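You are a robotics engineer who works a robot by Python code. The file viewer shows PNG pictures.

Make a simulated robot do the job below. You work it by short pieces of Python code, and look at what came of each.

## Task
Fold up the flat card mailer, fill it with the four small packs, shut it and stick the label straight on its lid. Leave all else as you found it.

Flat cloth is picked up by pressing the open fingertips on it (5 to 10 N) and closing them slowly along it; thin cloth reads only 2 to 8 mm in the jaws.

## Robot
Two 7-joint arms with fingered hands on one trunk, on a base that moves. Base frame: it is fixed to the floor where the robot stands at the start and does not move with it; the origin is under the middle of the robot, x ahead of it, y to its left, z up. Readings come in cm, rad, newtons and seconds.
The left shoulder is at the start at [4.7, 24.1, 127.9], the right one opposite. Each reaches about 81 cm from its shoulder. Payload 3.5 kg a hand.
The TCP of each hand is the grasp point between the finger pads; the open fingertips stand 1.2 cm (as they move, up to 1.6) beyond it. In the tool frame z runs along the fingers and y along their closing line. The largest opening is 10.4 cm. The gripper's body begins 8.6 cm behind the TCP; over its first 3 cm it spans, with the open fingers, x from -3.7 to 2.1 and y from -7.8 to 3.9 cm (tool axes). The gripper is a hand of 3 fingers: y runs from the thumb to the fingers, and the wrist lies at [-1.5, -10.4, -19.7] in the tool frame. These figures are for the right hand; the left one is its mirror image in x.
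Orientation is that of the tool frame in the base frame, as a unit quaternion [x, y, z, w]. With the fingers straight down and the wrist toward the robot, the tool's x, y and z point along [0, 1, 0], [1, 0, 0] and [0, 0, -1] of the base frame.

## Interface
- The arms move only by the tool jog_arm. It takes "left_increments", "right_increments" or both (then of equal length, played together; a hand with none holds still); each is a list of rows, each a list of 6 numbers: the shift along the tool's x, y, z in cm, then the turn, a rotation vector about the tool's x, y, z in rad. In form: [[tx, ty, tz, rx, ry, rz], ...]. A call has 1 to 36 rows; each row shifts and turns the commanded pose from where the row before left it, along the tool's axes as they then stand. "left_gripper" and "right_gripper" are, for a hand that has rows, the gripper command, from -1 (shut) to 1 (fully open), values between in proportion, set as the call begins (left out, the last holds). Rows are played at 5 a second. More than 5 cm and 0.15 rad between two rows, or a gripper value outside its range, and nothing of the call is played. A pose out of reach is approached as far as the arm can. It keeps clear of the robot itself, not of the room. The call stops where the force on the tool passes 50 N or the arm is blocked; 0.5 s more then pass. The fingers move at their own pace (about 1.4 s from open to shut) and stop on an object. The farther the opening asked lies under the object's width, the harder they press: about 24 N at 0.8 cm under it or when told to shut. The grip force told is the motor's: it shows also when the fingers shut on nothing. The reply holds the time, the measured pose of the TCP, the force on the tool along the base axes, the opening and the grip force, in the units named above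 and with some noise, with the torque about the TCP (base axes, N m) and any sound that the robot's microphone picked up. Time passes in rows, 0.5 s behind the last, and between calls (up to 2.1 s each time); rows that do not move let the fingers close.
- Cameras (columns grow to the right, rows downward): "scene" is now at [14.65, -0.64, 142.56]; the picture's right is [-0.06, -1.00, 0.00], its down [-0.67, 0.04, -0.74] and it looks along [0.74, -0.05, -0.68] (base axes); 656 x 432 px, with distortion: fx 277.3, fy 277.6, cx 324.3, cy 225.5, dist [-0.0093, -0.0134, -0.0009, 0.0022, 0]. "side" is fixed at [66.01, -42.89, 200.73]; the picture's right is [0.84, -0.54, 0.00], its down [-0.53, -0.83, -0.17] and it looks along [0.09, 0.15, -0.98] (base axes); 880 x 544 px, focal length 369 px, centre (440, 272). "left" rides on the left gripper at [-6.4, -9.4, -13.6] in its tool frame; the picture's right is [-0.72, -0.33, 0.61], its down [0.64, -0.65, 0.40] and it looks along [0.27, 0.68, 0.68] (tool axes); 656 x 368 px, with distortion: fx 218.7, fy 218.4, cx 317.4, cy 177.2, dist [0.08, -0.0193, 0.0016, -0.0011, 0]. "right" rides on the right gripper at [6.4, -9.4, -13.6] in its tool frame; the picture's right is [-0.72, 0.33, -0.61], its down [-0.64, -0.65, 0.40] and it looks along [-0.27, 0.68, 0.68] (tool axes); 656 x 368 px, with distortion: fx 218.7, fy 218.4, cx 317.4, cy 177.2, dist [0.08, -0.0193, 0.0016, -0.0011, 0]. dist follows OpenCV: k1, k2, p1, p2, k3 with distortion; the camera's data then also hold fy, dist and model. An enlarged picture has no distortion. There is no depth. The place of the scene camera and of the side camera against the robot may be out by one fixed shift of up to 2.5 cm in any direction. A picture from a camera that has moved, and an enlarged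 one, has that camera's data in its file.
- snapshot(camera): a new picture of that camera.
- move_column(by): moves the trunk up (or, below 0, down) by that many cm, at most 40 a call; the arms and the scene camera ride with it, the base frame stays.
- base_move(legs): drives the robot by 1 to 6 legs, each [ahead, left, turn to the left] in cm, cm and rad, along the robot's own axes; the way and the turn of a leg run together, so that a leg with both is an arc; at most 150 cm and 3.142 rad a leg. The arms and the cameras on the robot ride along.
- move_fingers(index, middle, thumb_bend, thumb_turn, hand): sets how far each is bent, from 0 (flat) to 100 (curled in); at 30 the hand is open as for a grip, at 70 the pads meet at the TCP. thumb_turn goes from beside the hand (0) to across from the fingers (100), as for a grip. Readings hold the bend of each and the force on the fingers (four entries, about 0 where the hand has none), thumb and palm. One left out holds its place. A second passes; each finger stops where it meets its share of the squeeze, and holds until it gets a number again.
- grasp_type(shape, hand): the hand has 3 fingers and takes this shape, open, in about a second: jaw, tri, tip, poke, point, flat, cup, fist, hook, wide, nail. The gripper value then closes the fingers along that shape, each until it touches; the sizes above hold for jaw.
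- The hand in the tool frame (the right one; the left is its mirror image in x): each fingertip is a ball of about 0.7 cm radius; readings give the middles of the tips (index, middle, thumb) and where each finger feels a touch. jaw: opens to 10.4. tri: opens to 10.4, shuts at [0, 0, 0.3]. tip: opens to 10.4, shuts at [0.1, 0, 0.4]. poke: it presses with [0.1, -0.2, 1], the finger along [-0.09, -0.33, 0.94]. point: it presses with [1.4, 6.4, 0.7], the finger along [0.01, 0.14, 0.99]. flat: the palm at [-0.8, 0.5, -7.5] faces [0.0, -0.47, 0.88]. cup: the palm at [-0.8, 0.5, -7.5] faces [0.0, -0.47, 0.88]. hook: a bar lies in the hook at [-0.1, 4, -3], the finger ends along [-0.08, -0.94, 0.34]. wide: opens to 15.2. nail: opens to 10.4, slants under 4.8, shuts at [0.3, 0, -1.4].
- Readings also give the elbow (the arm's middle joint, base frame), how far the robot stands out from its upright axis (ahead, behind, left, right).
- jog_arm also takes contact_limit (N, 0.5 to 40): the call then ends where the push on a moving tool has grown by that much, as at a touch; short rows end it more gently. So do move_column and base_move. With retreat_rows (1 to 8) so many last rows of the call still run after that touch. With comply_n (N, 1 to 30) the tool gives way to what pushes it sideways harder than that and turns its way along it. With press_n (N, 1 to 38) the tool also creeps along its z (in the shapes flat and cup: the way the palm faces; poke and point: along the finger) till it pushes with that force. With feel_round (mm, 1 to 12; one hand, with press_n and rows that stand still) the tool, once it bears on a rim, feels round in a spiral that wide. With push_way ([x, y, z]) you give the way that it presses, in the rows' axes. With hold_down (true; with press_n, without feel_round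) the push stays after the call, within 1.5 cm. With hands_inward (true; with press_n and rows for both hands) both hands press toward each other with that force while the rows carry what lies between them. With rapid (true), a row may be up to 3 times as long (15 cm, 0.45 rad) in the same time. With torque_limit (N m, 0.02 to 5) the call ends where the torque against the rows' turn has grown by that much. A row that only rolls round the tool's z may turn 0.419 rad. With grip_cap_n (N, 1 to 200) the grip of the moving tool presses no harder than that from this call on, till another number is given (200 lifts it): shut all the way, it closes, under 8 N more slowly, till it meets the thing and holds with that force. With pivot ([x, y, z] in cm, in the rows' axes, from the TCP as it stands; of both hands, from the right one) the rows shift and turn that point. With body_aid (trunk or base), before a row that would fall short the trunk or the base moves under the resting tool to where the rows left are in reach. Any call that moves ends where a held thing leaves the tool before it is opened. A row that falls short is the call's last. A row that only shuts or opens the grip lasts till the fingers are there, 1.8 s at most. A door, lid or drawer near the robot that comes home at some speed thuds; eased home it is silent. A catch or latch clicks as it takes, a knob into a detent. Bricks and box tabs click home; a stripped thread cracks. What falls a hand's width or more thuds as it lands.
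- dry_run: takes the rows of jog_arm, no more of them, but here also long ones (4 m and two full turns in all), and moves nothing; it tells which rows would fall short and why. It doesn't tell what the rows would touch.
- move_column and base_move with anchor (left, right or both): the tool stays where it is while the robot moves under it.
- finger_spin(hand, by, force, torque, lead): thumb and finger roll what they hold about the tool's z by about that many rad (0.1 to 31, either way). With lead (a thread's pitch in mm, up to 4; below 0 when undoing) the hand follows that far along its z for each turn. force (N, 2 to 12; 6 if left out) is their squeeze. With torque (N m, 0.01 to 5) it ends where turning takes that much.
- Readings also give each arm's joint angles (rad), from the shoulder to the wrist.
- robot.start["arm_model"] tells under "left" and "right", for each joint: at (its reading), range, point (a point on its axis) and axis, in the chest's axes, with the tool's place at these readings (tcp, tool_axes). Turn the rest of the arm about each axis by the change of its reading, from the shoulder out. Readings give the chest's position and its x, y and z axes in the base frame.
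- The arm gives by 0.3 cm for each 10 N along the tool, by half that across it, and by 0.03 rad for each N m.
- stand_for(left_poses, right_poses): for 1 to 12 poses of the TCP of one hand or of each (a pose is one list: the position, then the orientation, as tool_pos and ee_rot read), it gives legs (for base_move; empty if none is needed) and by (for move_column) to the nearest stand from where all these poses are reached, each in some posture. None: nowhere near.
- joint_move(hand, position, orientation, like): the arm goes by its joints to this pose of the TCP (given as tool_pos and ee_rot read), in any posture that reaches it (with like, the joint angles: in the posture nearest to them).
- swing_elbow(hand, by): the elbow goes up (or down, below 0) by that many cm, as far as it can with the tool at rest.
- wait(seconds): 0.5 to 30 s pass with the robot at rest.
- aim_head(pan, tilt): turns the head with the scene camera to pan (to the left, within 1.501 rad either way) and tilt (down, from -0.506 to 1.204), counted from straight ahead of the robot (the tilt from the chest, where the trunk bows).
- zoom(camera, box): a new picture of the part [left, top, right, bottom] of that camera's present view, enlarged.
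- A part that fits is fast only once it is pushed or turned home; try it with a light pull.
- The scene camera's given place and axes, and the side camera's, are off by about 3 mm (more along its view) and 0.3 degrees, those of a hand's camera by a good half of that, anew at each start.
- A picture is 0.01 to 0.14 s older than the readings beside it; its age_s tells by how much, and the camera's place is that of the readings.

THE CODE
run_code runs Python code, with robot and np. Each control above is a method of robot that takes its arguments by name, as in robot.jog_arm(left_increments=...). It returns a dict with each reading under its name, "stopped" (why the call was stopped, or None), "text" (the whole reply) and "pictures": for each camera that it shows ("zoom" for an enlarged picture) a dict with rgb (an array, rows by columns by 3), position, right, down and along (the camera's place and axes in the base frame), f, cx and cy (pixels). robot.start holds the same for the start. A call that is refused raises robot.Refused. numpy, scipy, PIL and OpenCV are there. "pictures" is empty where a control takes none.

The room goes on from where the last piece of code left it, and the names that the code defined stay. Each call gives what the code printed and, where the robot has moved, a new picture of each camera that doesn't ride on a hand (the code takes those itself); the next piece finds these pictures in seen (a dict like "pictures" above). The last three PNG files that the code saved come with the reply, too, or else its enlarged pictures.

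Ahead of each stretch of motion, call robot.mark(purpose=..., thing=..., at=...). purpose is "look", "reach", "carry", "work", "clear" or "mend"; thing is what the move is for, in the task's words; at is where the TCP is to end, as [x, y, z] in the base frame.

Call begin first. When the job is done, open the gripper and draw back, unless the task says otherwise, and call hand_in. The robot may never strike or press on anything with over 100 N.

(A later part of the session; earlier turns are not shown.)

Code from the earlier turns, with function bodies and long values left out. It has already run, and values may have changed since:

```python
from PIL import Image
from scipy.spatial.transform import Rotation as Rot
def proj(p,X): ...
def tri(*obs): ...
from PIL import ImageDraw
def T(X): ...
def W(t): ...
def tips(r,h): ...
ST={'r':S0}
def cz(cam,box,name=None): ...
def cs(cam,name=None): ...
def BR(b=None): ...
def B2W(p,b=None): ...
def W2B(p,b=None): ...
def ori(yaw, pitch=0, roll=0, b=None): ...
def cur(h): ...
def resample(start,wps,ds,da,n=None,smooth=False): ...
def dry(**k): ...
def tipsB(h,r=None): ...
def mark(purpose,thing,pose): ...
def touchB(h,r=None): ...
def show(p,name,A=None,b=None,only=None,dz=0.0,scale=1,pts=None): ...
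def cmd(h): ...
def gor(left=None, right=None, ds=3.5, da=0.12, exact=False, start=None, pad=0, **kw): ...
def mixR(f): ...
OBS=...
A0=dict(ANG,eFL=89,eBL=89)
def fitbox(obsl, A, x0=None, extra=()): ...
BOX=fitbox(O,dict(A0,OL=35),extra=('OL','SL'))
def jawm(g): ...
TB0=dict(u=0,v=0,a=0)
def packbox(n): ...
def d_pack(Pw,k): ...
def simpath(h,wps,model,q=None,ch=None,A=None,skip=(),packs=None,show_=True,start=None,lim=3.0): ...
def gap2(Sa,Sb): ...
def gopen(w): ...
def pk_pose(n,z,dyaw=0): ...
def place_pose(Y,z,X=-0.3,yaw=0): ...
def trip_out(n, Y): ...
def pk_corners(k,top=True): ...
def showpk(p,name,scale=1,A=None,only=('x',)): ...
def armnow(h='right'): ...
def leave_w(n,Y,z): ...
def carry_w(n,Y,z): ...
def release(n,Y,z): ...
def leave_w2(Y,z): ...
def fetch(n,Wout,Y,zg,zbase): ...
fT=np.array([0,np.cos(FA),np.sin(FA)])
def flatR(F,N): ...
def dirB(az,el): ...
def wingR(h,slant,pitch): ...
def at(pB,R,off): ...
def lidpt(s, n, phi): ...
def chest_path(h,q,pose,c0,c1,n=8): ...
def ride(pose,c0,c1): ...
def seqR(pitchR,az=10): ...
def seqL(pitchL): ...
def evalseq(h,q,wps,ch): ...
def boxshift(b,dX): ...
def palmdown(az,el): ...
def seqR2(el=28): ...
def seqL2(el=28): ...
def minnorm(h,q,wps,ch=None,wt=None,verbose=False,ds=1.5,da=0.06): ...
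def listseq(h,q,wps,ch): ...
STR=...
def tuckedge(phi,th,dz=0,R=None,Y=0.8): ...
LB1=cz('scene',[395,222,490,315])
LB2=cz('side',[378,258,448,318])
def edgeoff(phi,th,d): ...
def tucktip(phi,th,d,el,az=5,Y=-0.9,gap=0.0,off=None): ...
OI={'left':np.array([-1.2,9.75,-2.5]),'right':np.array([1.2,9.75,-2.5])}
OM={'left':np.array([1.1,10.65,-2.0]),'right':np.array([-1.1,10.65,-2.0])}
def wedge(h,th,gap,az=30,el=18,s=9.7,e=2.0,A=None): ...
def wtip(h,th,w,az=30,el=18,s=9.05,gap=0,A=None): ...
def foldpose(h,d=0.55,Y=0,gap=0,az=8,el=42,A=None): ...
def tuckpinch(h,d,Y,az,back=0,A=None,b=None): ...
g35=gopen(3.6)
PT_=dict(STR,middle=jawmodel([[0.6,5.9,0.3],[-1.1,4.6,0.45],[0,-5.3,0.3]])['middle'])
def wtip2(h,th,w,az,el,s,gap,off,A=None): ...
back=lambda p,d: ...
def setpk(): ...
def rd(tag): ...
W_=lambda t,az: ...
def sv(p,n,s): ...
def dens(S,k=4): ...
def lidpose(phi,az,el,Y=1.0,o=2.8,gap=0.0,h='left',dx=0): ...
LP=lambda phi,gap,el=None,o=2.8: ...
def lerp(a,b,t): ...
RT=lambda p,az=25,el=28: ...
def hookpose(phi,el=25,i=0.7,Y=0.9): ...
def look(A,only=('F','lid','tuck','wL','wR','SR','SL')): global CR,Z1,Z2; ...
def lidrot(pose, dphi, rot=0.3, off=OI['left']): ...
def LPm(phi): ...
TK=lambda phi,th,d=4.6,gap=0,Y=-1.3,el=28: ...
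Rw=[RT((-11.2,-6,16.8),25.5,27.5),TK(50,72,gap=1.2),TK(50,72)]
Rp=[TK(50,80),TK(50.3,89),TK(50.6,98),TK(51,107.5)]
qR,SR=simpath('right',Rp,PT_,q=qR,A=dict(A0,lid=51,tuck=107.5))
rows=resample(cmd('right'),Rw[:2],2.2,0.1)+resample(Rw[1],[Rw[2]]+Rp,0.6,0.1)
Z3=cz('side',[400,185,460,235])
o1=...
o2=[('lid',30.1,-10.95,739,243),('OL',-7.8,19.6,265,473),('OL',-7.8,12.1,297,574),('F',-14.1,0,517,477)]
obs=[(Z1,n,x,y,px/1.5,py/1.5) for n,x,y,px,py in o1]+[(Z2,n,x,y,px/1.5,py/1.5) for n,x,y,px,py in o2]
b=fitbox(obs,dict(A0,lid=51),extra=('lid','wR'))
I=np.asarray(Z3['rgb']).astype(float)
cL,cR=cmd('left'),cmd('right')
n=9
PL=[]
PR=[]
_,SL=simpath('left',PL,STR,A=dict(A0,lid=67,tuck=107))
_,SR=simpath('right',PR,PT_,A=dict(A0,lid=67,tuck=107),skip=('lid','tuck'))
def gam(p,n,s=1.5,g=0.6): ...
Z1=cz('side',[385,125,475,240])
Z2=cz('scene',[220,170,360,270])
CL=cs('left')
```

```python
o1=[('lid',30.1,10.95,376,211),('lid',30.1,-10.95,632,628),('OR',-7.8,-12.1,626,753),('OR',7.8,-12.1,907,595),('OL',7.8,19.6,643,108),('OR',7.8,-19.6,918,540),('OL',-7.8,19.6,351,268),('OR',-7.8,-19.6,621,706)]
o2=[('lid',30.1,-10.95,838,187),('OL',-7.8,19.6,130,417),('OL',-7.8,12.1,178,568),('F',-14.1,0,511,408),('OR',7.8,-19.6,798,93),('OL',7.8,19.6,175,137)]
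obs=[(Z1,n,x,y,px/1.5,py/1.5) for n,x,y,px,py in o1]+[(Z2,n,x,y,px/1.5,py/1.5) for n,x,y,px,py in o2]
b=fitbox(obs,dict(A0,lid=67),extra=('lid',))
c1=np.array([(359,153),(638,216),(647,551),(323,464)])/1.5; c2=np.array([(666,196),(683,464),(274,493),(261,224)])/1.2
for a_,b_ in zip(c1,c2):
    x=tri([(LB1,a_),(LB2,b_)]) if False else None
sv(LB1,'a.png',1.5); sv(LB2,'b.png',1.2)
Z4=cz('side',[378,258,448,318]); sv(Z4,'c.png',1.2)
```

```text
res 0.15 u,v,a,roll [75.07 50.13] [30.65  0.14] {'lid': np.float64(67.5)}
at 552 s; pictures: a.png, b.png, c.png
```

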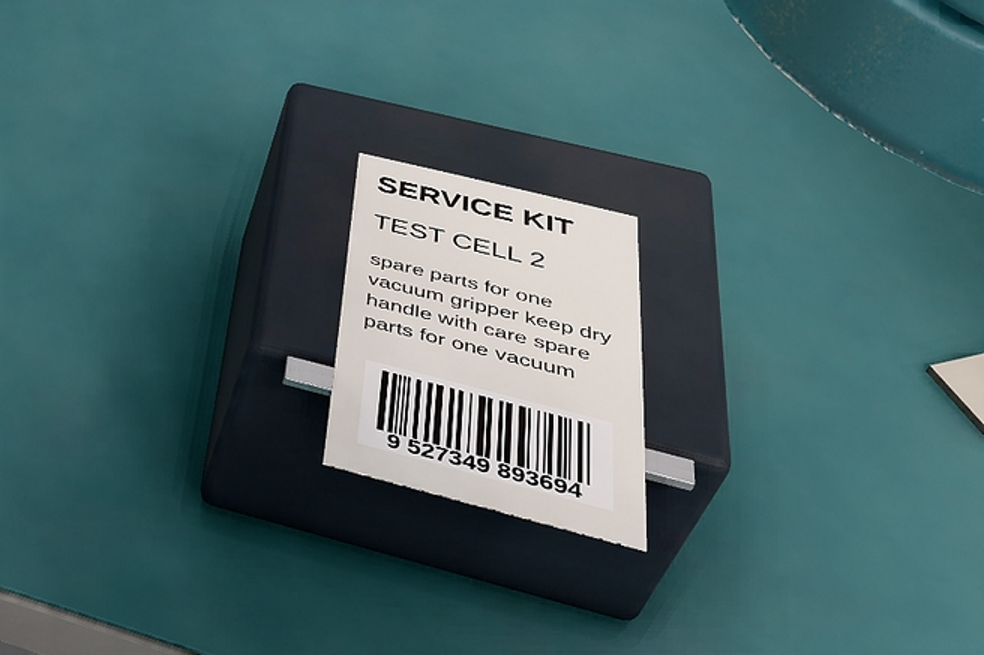

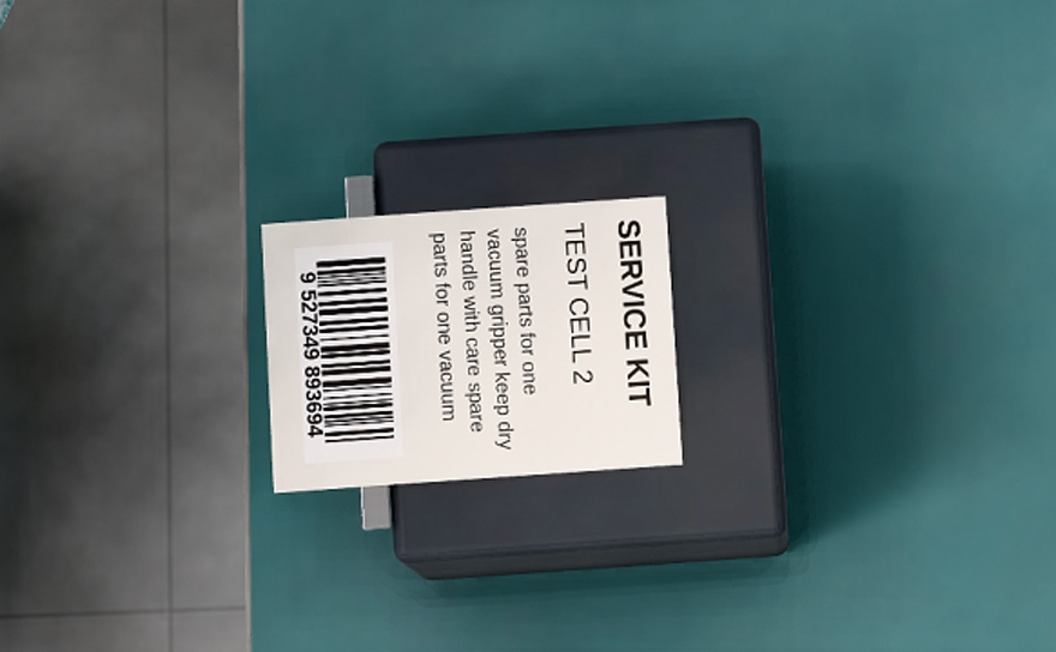

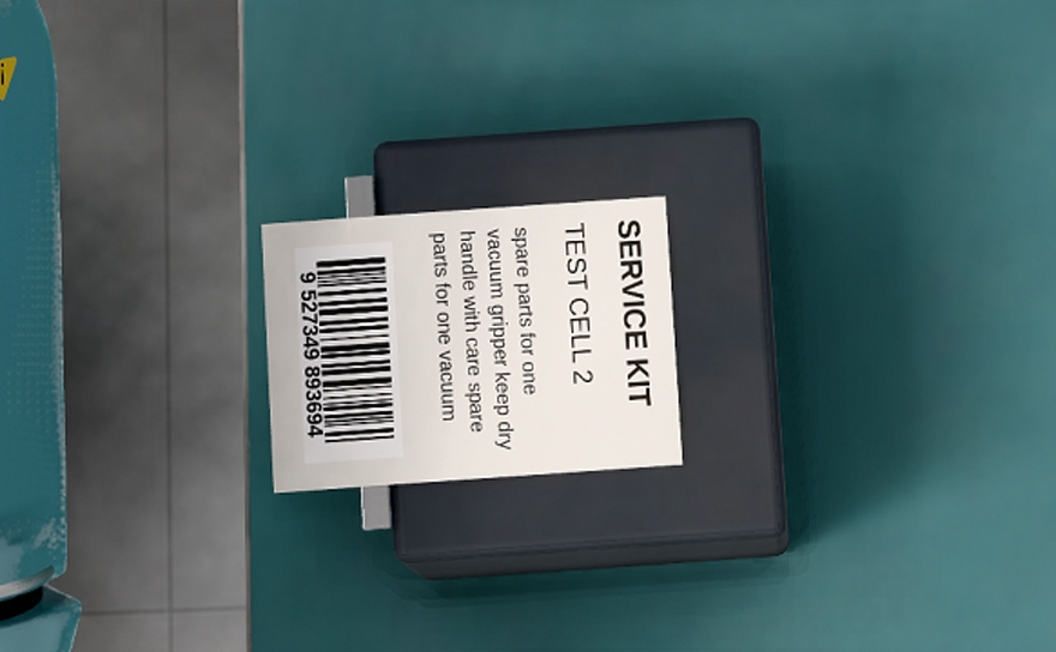

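```python
BOX.update(b); A0.update(lid=67.5,tuck=105); setpk()
LC=[]
for a_,b_ in zip(c1,c2):
    X,e=tri((LB1,*a_),(LB2,*b_)); LC.append(T(X)); print(T(X).round(2),np.round(e,2))
LC=np.array(LC); print('sides',[np.linalg.norm(LC[i]-LC[(i+1)%4]).round(2) for i in range(4)],'yaw',np.degrees(np.arctan2(*(LC[0]-LC[3]+LC[1]-LC[2])[1::-1])))
for nm,a_,b_ in (('bar L front',(283,378),(344,178)),('bar R front',(694,483),(363,529)),('bar L back',(287,356),(372,176)),('bar R back',(694,460),(390,527)),('body far L',(294,84),(757,119)),('body far R',(709,174),(785,531))):
    X,e=tri((LB1,*(np.array(a_)/1.5)),(LB2,*(np.array(b_)/1.2))); print(nm,T(X).round(2),np.round(e,2))
a=cz('side',[415,420,545,500]); sv(a,'a.png',1.5)
print([k for k in robot.start['pictures']])
```

```text
[75.13 19.43 87.5 ] [0.02 0.02]
[75.65 11.84 87.57] [0.02 0.02]
[64.25 11.06 87.5 ] [0.01 0.01]
[63.72 18.65 87.5 ] [0.01 0.01]
sides [np.float64(7.61), np.float64(11.42), np.float64(7.61), np.float64(11.44)] yaw 3.907218283810797
bar L front [66.04 20.   87.47] [0.02 0.02]
bar R front [66.76 10.07 87.52] [0. 0.]
bar L back [66.82 20.05 87.46] [0.01 0.01]
bar R back [67.5  10.11 87.51] [0.02 0.02]
body far L [77.69 21.68 87.18] [0.03 0.03]
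body far R [78.48  9.98 87.31] [0.04 0.04]
['scene', 'right', 'left', 'side']
at 552 s; pictures: a.png
```

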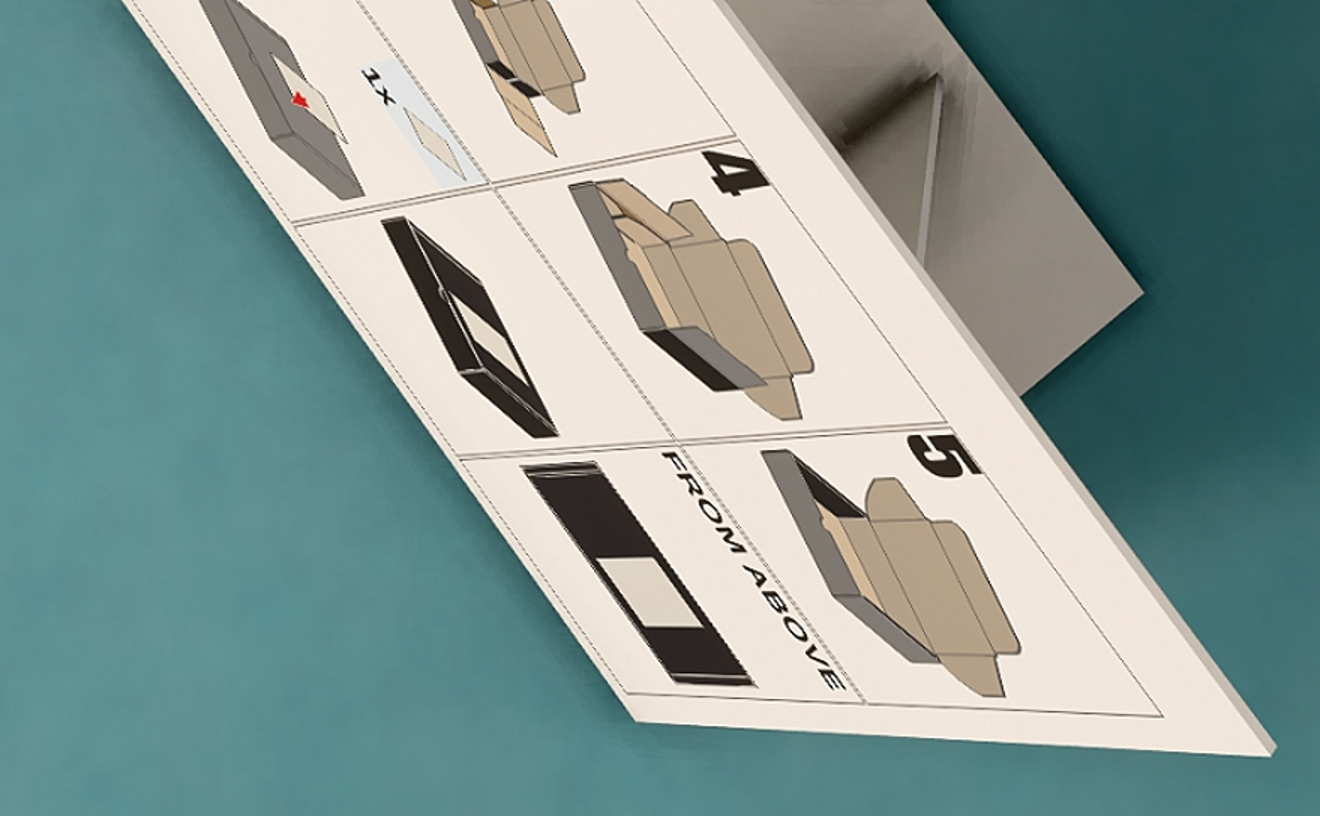

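```python
LE=(LC[2]+LC[3])/2; LYAW=3.9; LF=np.array([np.cos(np.radians(LYAW)),np.sin(np.radians(LYAW)),0])
def labR(yaw,pitch,az,b):
    R=ori(yaw,pitch,0,b); return R*Rot.from_euler('y',az,degrees=True)
def labpinch(pitch,az,depth=1.0,bk=0,dz=0):
    R=labR(LYAW,pitch,az,TB0); p=W(LE+LF*depth+[0,0,dz]); return (p-R.apply([0,0,0.35+bk]),R)
def labplace(tilt,az,up=0,dX=0,b=None):
    R=labR(0,90-tilt,az,b); t=np.radians(tilt); p=B2W((5.89-10.43*np.cos(t)+dX,0,7.82+10.43*np.sin(t)+up),b); return (p-R.apply([0,0,0.35]),R)
p=labpinch(85,15); print(T(p[0]),(BR(TB0).inv()*p[1]).as_matrix().round(2))
print(OBS)
cR=cmd('right'); F_=cR[1].apply(fT)
w1=(cR[0]-F_*4.5+[0,0,0.8],cR[1])
for pitch,az in ((85,0),(85,15),(85,28),(75,15),(75,28)):
    pre=labpinch(pitch,az,bk=5); m=lerp(w1,pre,0.55); m=(m[0]+BR(TB0).apply([-2,0,2]),m[1])
    print('pitch',pitch,'az',az)
    listseq('right',np.array(ST['r']['right_joint angles']),[w1,m,pre,labpinch(pitch,az),labpinch(pitch,az,dz=6),labplace(20,az,up=3),labplace(20,az)],None)
```

```text
[64.65 14.81 87.53] [[-0.32  0.09  0.94]
 [ 0.95  0.01  0.32]
 [ 0.02  1.   -0.08]]
{'black': ([23, 68, 80], [48.5, 76.5, 84.5]), 'mods': ([0, 79.5, 80], [56.6, 89, 87.6]), 'plate': ([0, 67, 80], [58.1, 91, 80.6]), 'lamp': ([50, 85.7, 80], [54, 89.7, 92.6]), 'table': ([-50, 38, 70], [126, 104, 80]), 'wall': ([-50, 104.5, 70], [200, 110, 200])}
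pitch 85 az 0
      0 err0.0 [ 0.97  0.41 -0.95  1.98  0.43 -1.37  0.69] sw 50 elb [54. -3. 95.] wr [ 54.  23. 106.] bd 17.0
      1 err0.0 [ 0.54  0.63 -1.28  2.35 -0.98 -1.47  1.19] sw 46 elb [ 47. -13.  90.] wr [39. 13. 94.] bd 17.1
      2 err0.0 [ 0.42  0.61 -1.37  1.86 -1.74 -1.81  1.72] sw 48 elb [ 43. -14.  89.] wr [39. 12. 79.] bd 22.5
      3 err0.0 [ 0.48  0.62 -1.3   1.77 -1.64 -1.73  1.82] sw 57 elb [ 45. -14.  89.] wr [44. 12. 79.] bd 22.0
      4 err0.0 [ 0.51  0.69 -1.26  2.01 -1.61 -1.68  1.64] sw 57 elb [ 46. -15.  91.] wr [44. 12. 85.] bd 21.9
      5 err0.0 [ 0.97  0.02 -1.19  1.22 -1.2  -1.    1.77] sw 48 elb [50.  8. 94.] wr [53. 35. 91.] bd 20.1
      6 err0.0 [ 0.95 -0.01 -1.22  1.12 -1.27 -1.01  1.88] sw 49 elb [49.  8. 93.] wr [53. 35. 88.] bd 25.9
pitch 85 az 15
      0 err0.0 [ 0.97  0.41 -0.95  1.98  0.43 -1.37  0.69] sw 50 elb [54. -3. 95.] wr [ 54.  23. 106.] bd 17.0
      1 err0.0 [ 0.43  0.76 -1.15  2.4  -0.94 -1.21  1.29] sw 51 elb [ 45. -18.  92.] wr [41. 10. 94.] bd 17.0
      2 err0.0 [ 0.27  0.78 -1.22  1.94 -1.83 -1.56  2.01] sw 61 elb [ 42. -20.  91.] wr [41.  5. 79.] bd 24.8
      3 err0.0 [ 0.35  0.74 -1.16  1.83 -1.76 -1.48  2.08] sw 64 elb [ 44. -18.  91.] wr [46.  7. 79.] bd 22.0
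      4 err0.0 [ 0.36  0.82 -1.11  2.06 -1.68 -1.42  1.92] sw 64 elb [ 45. -20.  92.] wr [46.  7. 85.] bd 22.1
      5 err0.0 [ 0.92  0.13 -1.09  1.3  -1.33 -0.71  2.01] sw 46 elb [50.  4. 93.] wr [57. 31. 91.] bd 20.0
      6 err0.0 [ 0.91  0.11 -1.13  1.19 -1.45 -0.73  2.15] sw 48 elb [50.  5. 92.] wr [57. 31. 88.] bd 23.1
pitch 85 az 28
      0 err0.0 [ 0.97  0.41 -0.95  1.98  0.43 -1.37  0.69] sw 50 elb [54. -3. 95.] wr [ 54.  23. 106.] bd 17.0
      1 err0.0 [ 0.33  0.87 -1.    2.42 -0.9  -0.98  1.38] sw 58 elb [ 45. -21.  93.] wr [43.  7. 94.] bd 17.0
      2 err0.0 [ 0.13  0.89 -1.03  1.93 -1.95 -1.37  2.33] sw 78 elb [ 41. -24.  93.] wr [44.  0. 79.] bd 23.3
      3 err0.0 [ 0.23  0.81 -0.99  1.82 -1.91 -1.27  2.37] sw 72 elb [ 42. -21.  92.] wr [48.  3. 79.] bd 20.5
      4 err0.0 [ 0.22  0.91 -0.93  2.05 -1.79 -1.2   2.22] sw 72 elb [ 43. -23.  94.] wr [48.  3. 85.] bd 20.7
      5 err0.0 [ 0.91  0.18 -1.02  1.25 -1.66 -0.48  2.47] sw 47 elb [51.  3. 93.] wr [60. 29. 90.] bd 19.8
      6 err0.0 [ 0.92  0.17 -1.09  1.15 -1.78 -0.56  2.63] sw 50 elb [51.  3. 93.] wr [60. 29. 87.] bd 21.6
pitch 75 az 15
      0 err0.0 [ 0.97  0.41 -0.95  1.98  0.43 -1.37  0.69] sw 50 elb [54. -3. 95.] wr [ 54.  23. 106.] bd 17.0
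      1 err0.3 [ 0.48  0.75 -1.12  2.45 -0.77 -1.28  1.23] sw 51 elb [ 46. -17.  92.] wr [41. 10. 96.] bd 17.0
      2 err0.0 [ 0.26  0.84 -1.21  2.13 -1.64 -1.51  1.9 ] sw 59 elb [ 42. -21.  92.] wr [40.  5. 84.] bd 24.6
      3 err0.0 [ 0.34  0.79 -1.15  1.99 -1.56 -1.42  1.98] sw 63 elb [ 44. -20.  92.] wr [44.  7. 82.] bd 23.0
      4 err0.0 [ 0.36  0.86 -1.1   2.21 -1.46 -1.39  1.81] sw 63 elb [ 45. -21.  93.] wr [44.  7. 88.] bd 23.2
      5 err0.0 [ 0.93  0.13 -1.11  1.3  -1.32 -0.72  2.01] sw 47 elb [51.  4. 93.] wr [57. 31. 91.] bd 19.7
      6 err0.0 [ 0.92  0.11 -1.15  1.19 -1.43 -0.74  2.16] sw 49 elb [50.  5. 93.] wr [57. 31. 88.] bd 22.9
pitch 75 az 28
      0 err0.0 [ 0.97  0.41 -0.95  1.98  0.43 -1.37  0.69] sw 50 elb [54. -3. 95.] wr [ 54.  23. 106.] bd 17.0
      1 err0.3 [ 0.38  0.86 -0.98  2.45 -0.73 -1.04  1.32] sw 57 elb [ 45. -21.  93.] wr [44.  7. 96.] bd 17.0
      2 err0.0 [ 0.09  0.96 -1.    2.11 -1.75 -1.28  2.24] sw 78 elb [ 41. -25.  95.] wr [43.  0. 83.] bd 24.6
      3 err0.0 [ 0.2   0.87 -0.96  1.98 -1.71 -1.18  2.28] sw 71 elb [ 42. -22.  93.] wr [47.  3. 82.] bd 21.8
      4 err0.0 [ 0.2   0.95 -0.9   2.2  -1.57 -1.14  2.12] sw 71 elb [ 43. -24.  95.] wr [47.  3. 88.] bd 22.1
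      5 err0.0 [ 0.92  0.19 -1.03  1.25 -1.65 -0.49  2.47] sw 47 elb [51.  3. 93.] wr [60. 29. 90.] bd 19.7
      6 err0.0 [ 0.92  0.17 -1.1   1.15 -1.77 -0.57  2.63] sw 50 elb [51.  3. 93.] wr [60. 29. 87.] bd 21.5
at 552 s; pictures: scene, side
```

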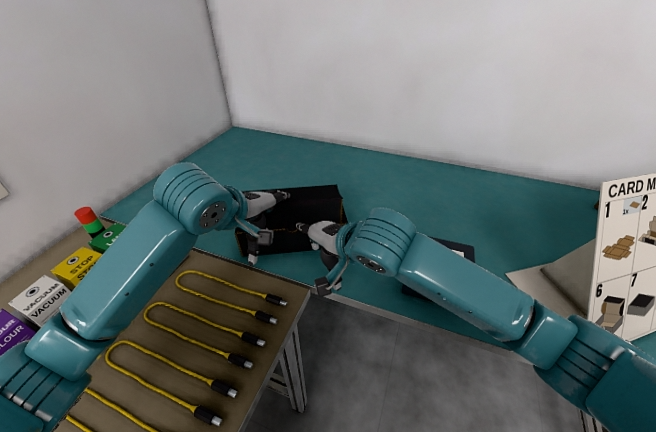

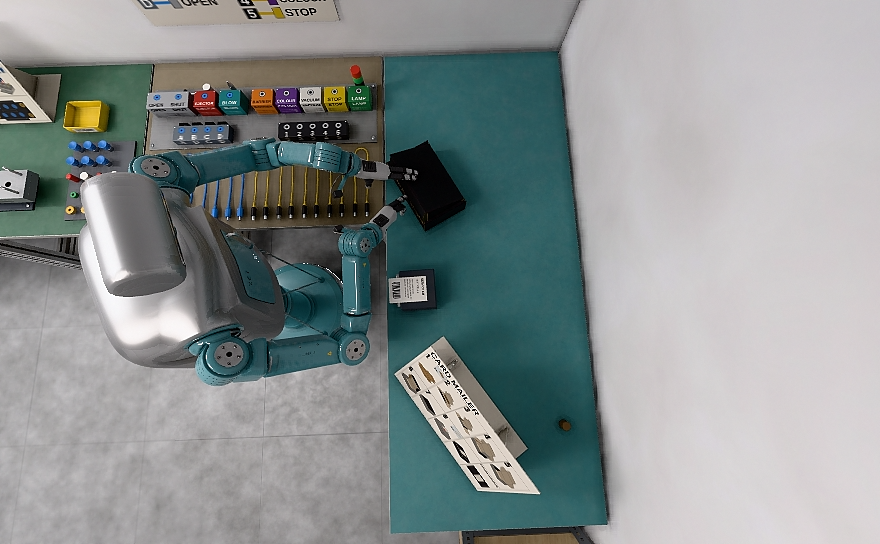

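```python
cL=cmd('left'); cR=cmd('right'); n=10
w1=(cR[0]-cR[1].apply(fT)*5+[0,0,0.9],cR[1])
PL=[cL,cL]
for k in range(1,n+1):
    t=k/n; PL.append(lidrot(cL,24.5*t,0.22))
PL+=[(PL[-1][0]-[0,0,d],PL[-1][1]) for d in (0.3,0.6,0.9,0.9,0.9)]
PR=resample(cR,[w1],1,1,n=4); PR+=[PR[-1]]*(len(PL)-len(PR))
print(W2B(PL[-1][0]+PL[-1][1].apply(OM['left'])),W2B(PL[-1][0]+PL[-1][1].apply(OI['left'])),T(PL[-1][0]+PL[-1][1].apply([0.95,-5.5,0.2])))
_,SL=simpath('left',PL[2:],STR,A=dict(A0,lid=91,tuck=90),skip=('lid',),lim=4); _,SR=simpath('right',[w1],PT_,A=dict(A0,lid=67),lim=4)
mark('work','mailer lid',PL[-1])
r=gor(PL,PR,exact=True); print(tipsB('left'),touchB('left'),tipsB('right'))
Z1=cz('side',[385,125,475,240]); gam(Z1,'a.png'); Z2=cz('scene',[220,170,360,270]); gam(Z2,'b.png'); CL=cs('left'); gam(CL,'c.png',2)
```

```text
[-3.32  2.04  6.16] [-5.02  0.27  6.75] [55.3  47.52 83.63]
left 4 pts; end q [ 0.9   0.32 -0.72  1.68  0.48 -1.39  0.48] sw 39 elb [24. 55. 94.] board 56.9
     F:0.0@3(index3) tuck:-0.0@3(index2) green:2.4@3(middle0) orange:3.6@3(index0) blue:3.6@3(middle0) table:2.8@3(thumb0) reach:3.3@3()
right 4 pts; end q [ 0.97  0.42 -0.95  2.    0.44 -1.39  0.69] sw 50 elb [54. -4. 95.] board 17.0
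     F:1.7@0(index0) tuck:1.8@0(index0) teal:3.9@0(thumb0) reach:3.3@0()
t 555.9 stopped: None
  >> left joints allow a turn about the tool's z of: [1.745, -1.745]
  >> right joints allow a turn about the tool's z of: [1.222, -3.491]
  L B [-13.36   4.82   4.86] F [-2.05  1.32 12.3 ] w 13.94 g 5.5 ff [0.2, 11.9, 0.0, 0.0, 0.1, 0.0] elbT [24.13 55.28 93.41]
  R B [-20.38  -6.59   8.31] F [ 0.42 -0.48  0.6 ] w 13.94 g 0.1 ff [0.0, 0.0, 0.0, 0.1, 0.0, 0.1] elbT [54.13 -3.42 95.28]
[[ -4.99   0.38   8.06]
 [ -2.97   1.79   7.83]
 [-18.06   7.75   4.21]] [None, array([-2.92,  1.87,  7.49]), None] [[-12.38  -2.14  12.5 ]
 [-15.85  -5.97   8.63]
 [-25.21  -9.     7.2 ]]
at 556 s; pictures: scene, side, a.png, b.png, c.png
```

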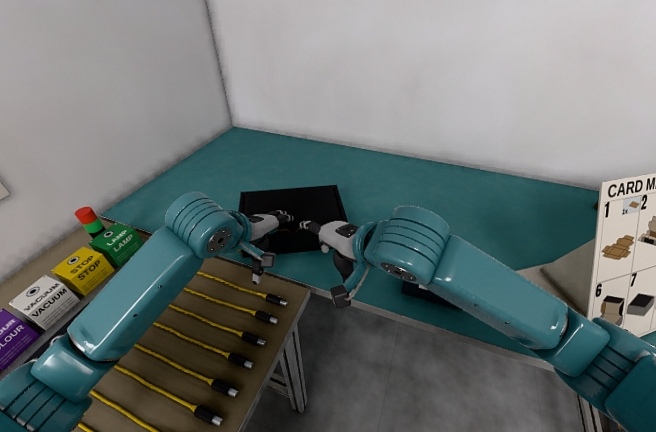

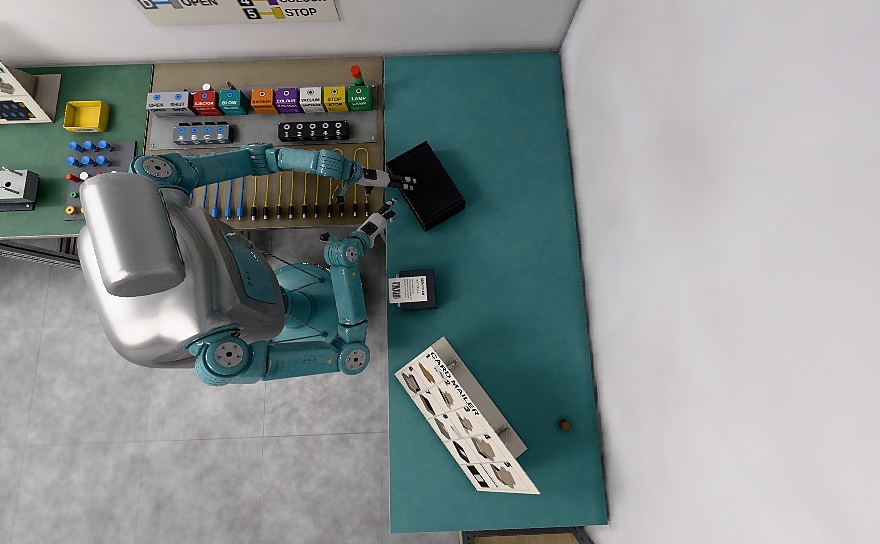

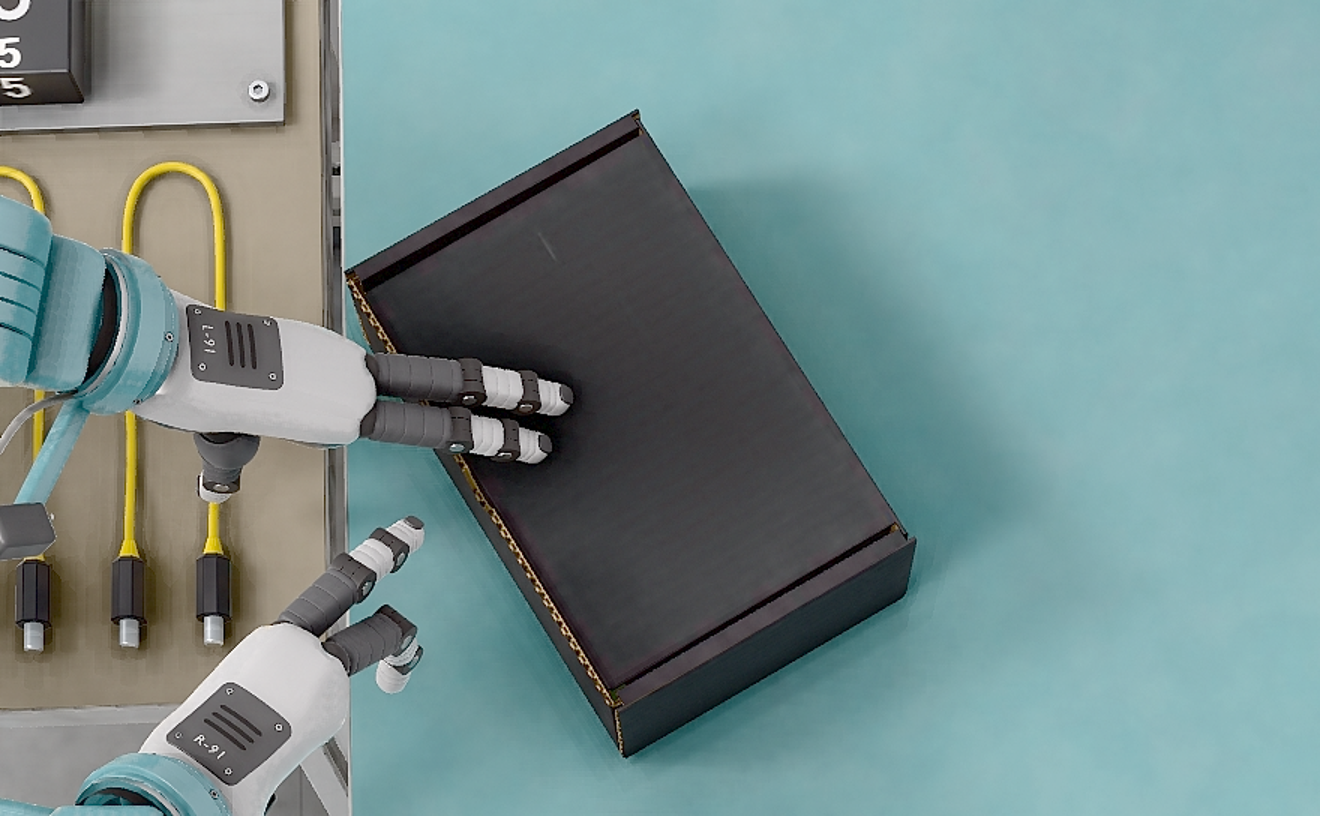

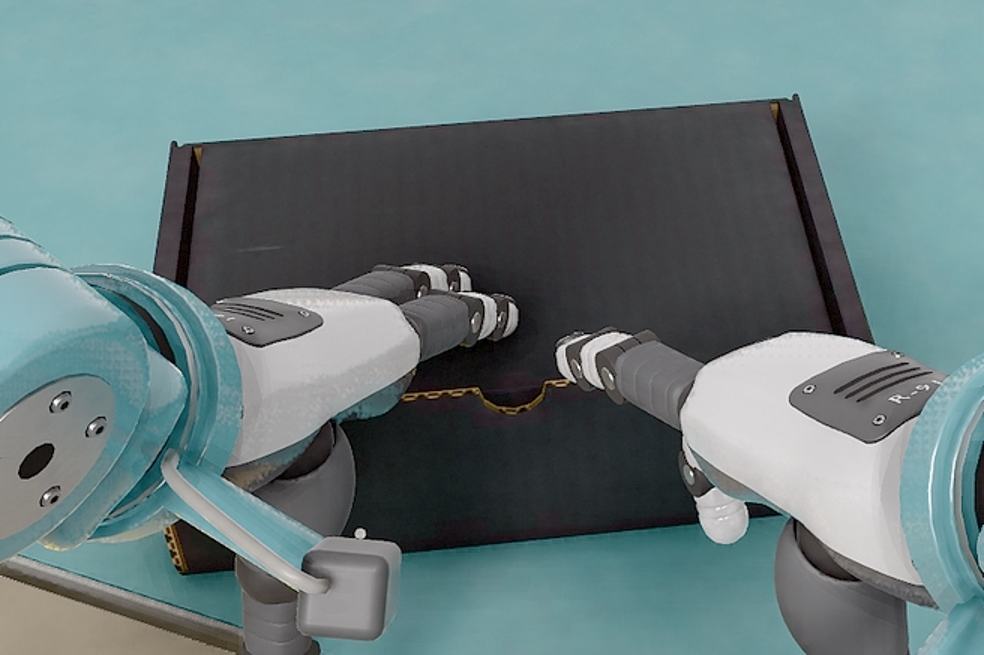

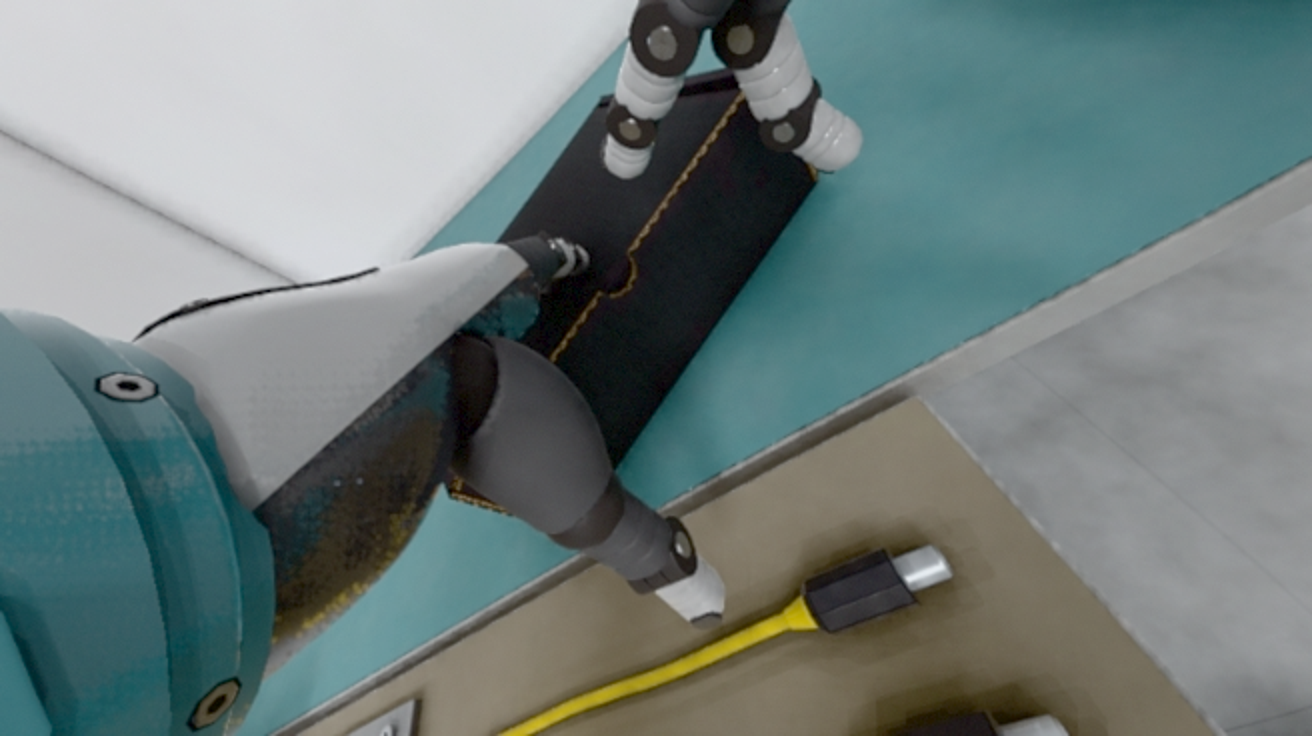

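```python
A0.update(lid=91,tuck=88,wL=89,wR=89); AZR=12; PIT=86
cR=cmd('right'); pre=labpinch(PIT,AZR,bk=3.6); m=lerp(cR,pre,0.5); m=(m[0]+BR(TB0).apply([-0.5,0,1.5]),m[1])
print(T(cR[0]),T(m[0]),T(pre[0]))
simpath('right',[m,pre],PT_,A=A0,lim=5); q,SR=simpath('right',[m,pre],jawm(g35),A=A0,lim=5)
listseq('right',np.array(ST['r']['right_joint angles']),resample(cR,[m,pre],5,0.25),None)
d=dry(None,[m,pre]); 
```

```text
[61.04 34.08 88.27] [60.62 23.96 89.52] [61.19 13.84 87.77]
right 25 pts; end q [ 0.3   0.73 -1.21  1.88 -1.81 -1.58  1.98] sw 58 elb [ 42. -19.  90.] board 17.0
     disp:2.0@24(thumb0) teal:1.5@24(thumb1) reach:3.3@15() jlim:1.5@10(q4)
right 25 pts; end q [ 0.3   0.73 -1.21  1.88 -1.81 -1.58  1.98] sw 58 elb [ 42. -19.  90.] board 17.0
     disp:1.9@24(thumb0) teal:3.2@24(thumb3) reach:3.3@15() jlim:1.5@10(q4)
      0 err0.0 [ 0.82  0.54 -0.99  2.21  0.1  -1.32  0.84] sw 51 elb [52. -9. 94.] wr [ 50.  18. 103.] bd 17.0
      1 err0.0 [ 0.66  0.65 -1.04  2.34 -0.31 -1.25  1.  ] sw 52 elb [ 50. -13.  92.] wr [46. 14. 99.] bd 18.3
      2 err0.0 [ 0.5   0.73 -1.1   2.36 -0.78 -1.2   1.22] sw 52 elb [ 47. -17.  92.] wr [43. 11. 95.] bd 21.0
      3 err0.0 [ 0.38  0.77 -1.15  2.26 -1.24 -1.22  1.51] sw 53 elb [ 44. -19.  91.] wr [42.  9. 90.] bd 23.6
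      4 err0.0 [ 0.32  0.77 -1.19  2.09 -1.58 -1.36  1.78] sw 55 elb [ 43. -19.  91.] wr [41.  8. 84.] bd 24.8
      5 err0.0 [ 0.29  0.72 -1.2   1.88 -1.81 -1.57  1.98] sw 58 elb [ 42. -19.  90.] wr [42.  7. 79.] bd 24.3
Traceback (most recent call last):
  File "code315", line 6, in <module>
    d=dry(None,[m,pre]);
TypeError: dry() takes 0 positional arguments but 2 were given
at 556 s; pictures: scene, side
```

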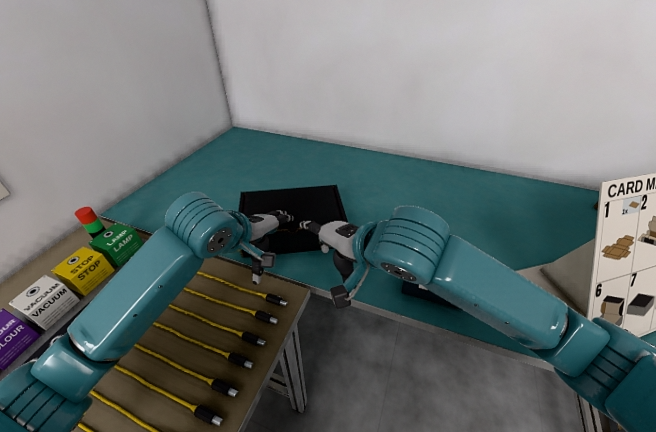

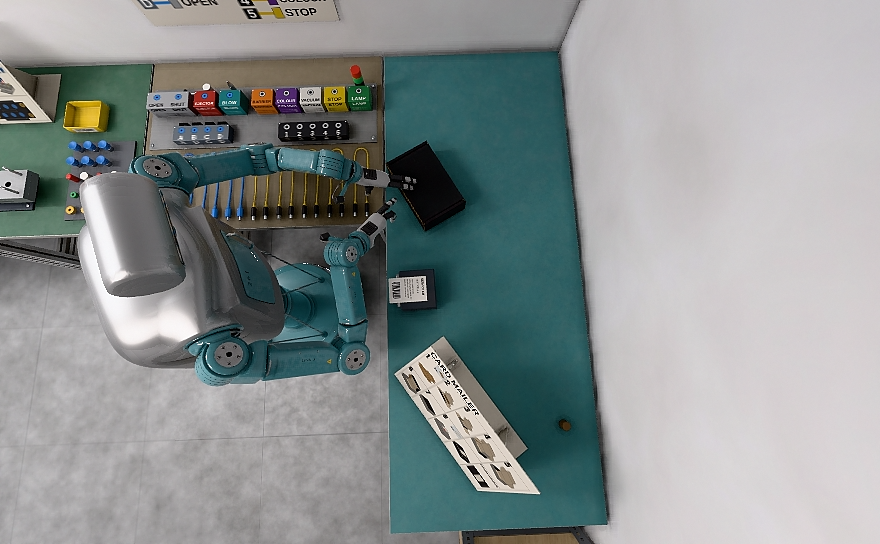

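```python
dry(right=[m,pre])
PR=resample(cR,[m,pre],2.2,0.1); cL=cmd('left'); upL=(cL[0]+[0,0,5.2],cL[1])
PL=resample(cL,[upL],1,1,n=6); PL+=[PL[-1]]*(len(PR)-len(PL)); print(len(PR))
mark('reach','label',pre)
r=gor(PL,PR,exact=True,right_gripper=g35); print(tipsB('left'),touchB('left'),[T(x).round(2) for x in tips(r,'right')],r['right_joint angles'])
Z1=cz('side',[385,125,475,240]); gam(Z1,'a.png'); Z2=cz('scene',[220,170,360,270]); gam(Z2,'b.png'); CR=cs('right'); sv(CR,'c.png',2)
```

```text
13 rows: every row is in reach
right fingertips at the last pose, as now bent (base frame): [[57.5, -19.9, 97.6], [59.2, -22.8, 92.2], [58.6, -21.9, 82.4]]
15
t 559.4 stopped: None
  >> left joints allow a turn about the tool's z of: [1.745, -2.094]
  >> right joints allow a turn about the tool's z of: [1.92, -2.094]
  L B [-13.29   4.88   9.29] F [-0.81  0.37  0.3 ] w 13.94 g 0.1 ff [0.0, 0.1, 0.0, 0.0, 0.0, 0.0] elbT [26.45 55.38 95.49]
  R B [-30.49 -24.     7.96] F [-0.32  0.59  0.1 ] w 3.57 g 0.1 ff [0.1, 0.0, 0.1, 0.0, 0.0, 0.0] elbT [ 39.8  -18.8   89.29]
[[ -4.79   0.37  12.01]
 [ -3.09   2.    11.34]
 [-18.01   7.83   8.92]] [] [array([61.48, 14.66, 90.5 ]), array([62.04, 12.96, 90.44]), array([61.11, 14.  , 85.37])] [0.188, 0.693, -1.065, 1.897, -1.871, -1.48, 1.984]
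at 559 s; pictures: scene, side, a.png, b.png, c.png
```

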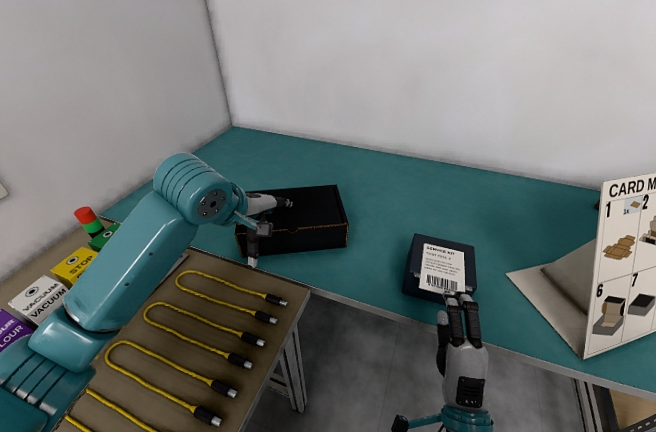

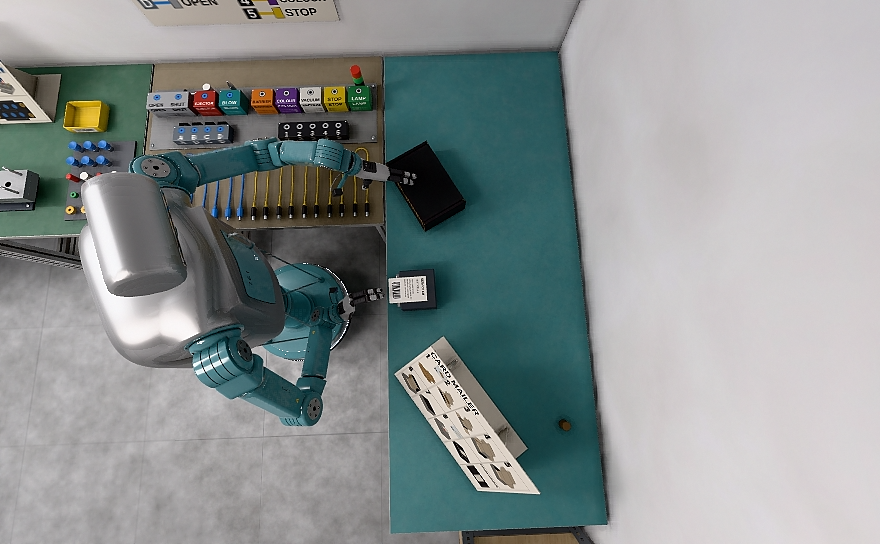

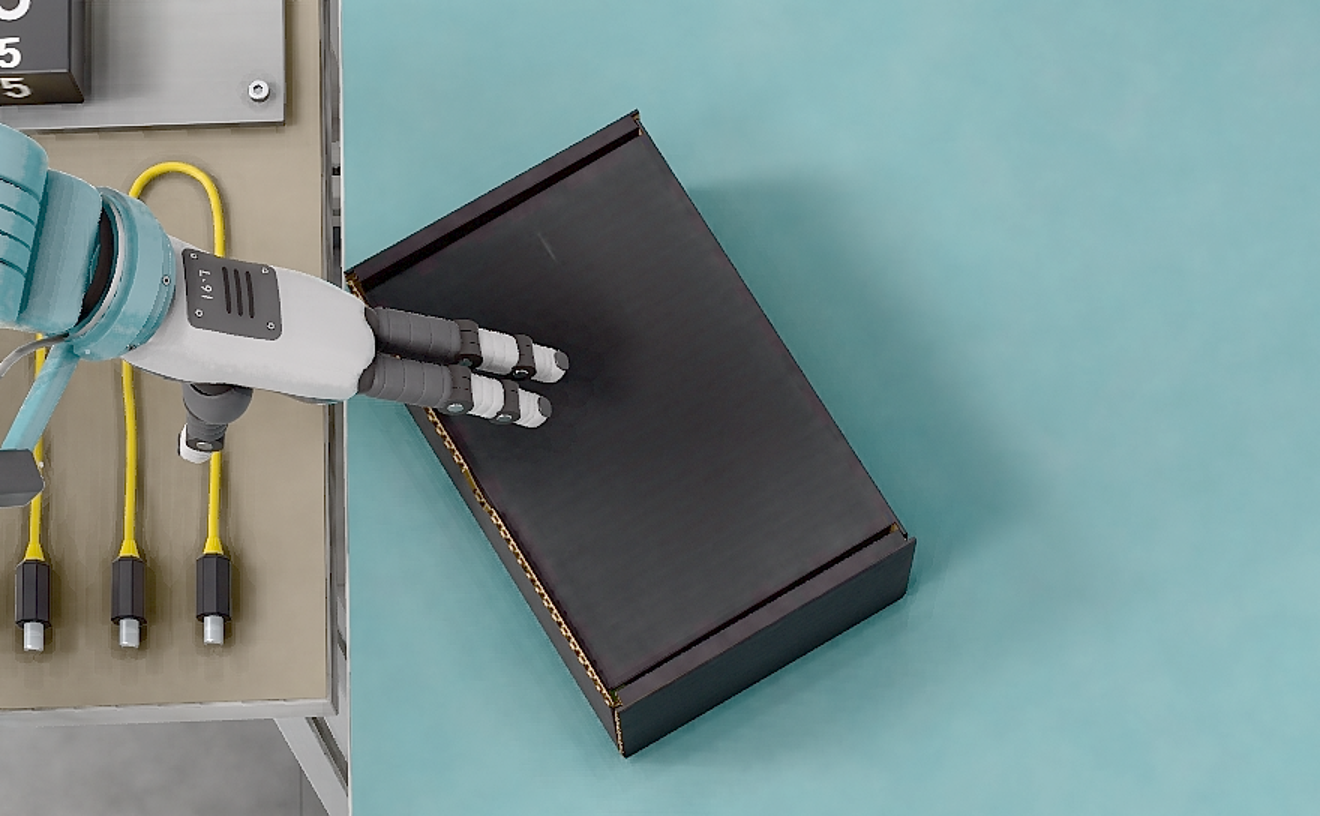

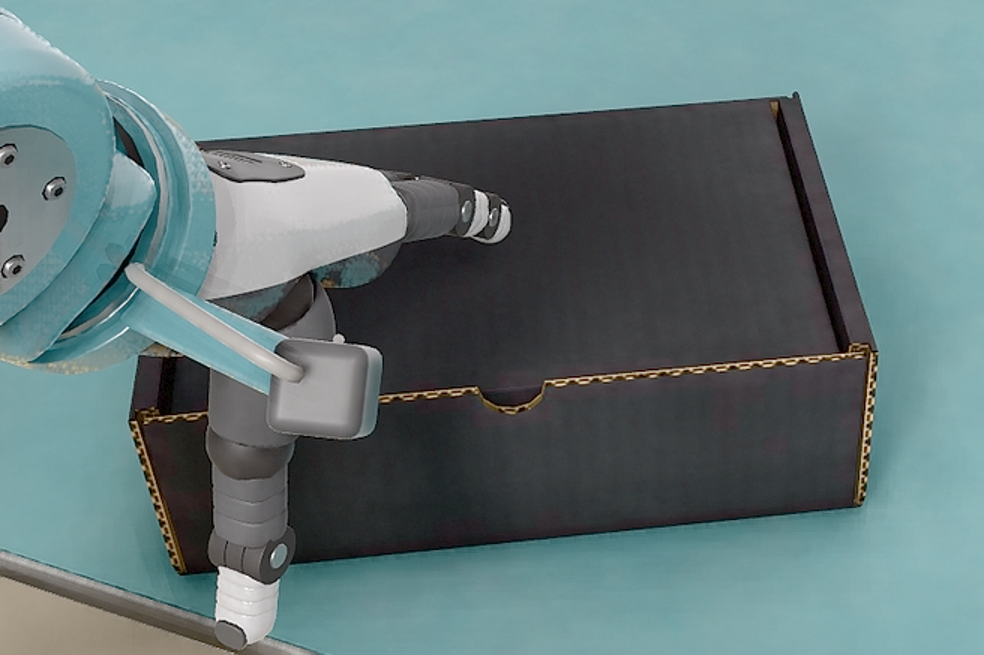

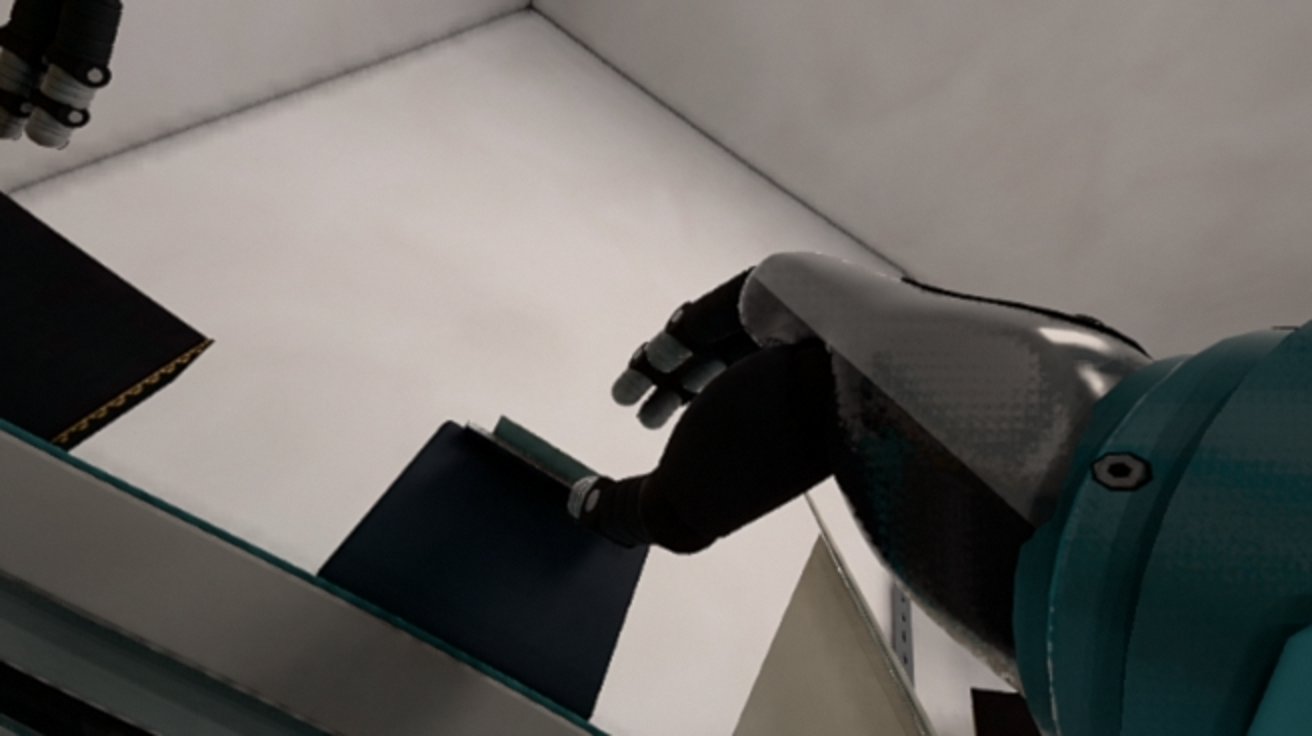

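```python
def ovl(p,name,polys=(),pts=(),scale=1.5,g=1.0):
    I=np.asarray(p['rgb']).astype(float); I=Image.fromarray(np.clip(255*(I/255)**g,0,255).astype(np.uint8)); I=I.resize((int(I.width*scale),int(I.height*scale)),Image.BICUBIC); d=ImageDraw.Draw(I)
    for P in polys:
        P=np.array(P); P=np.vstack([np.linspace(a,c,6) for a,c in zip(P,np.roll(P,-1,0))]); q=(proj(p,P)+0.5)*scale-0.5; d.line([tuple(x) for x in q],fill=(0,255,0))
    if len(pts):
        for x,y in (proj(p,np.array(pts))+0.5)*scale-0.5: d.ellipse([x-3,y-3,x+3,y+3],outline=(255,0,0))
    I.save(name)
LW=[W(x) for x in LC]; tp=tips(ST['r'],'right')
ovl(cz('side',[355,262,445,318]),'a.png',[LW],tp); ovl(cz('scene',[395,235,505,335]),'b.png',[LW],tp); ovl(cz('right',[205,165,365,275]),'c.png',[LW],tp,g=0.6)
```

```text
at 559 s; pictures: a.png, b.png, c.png
```

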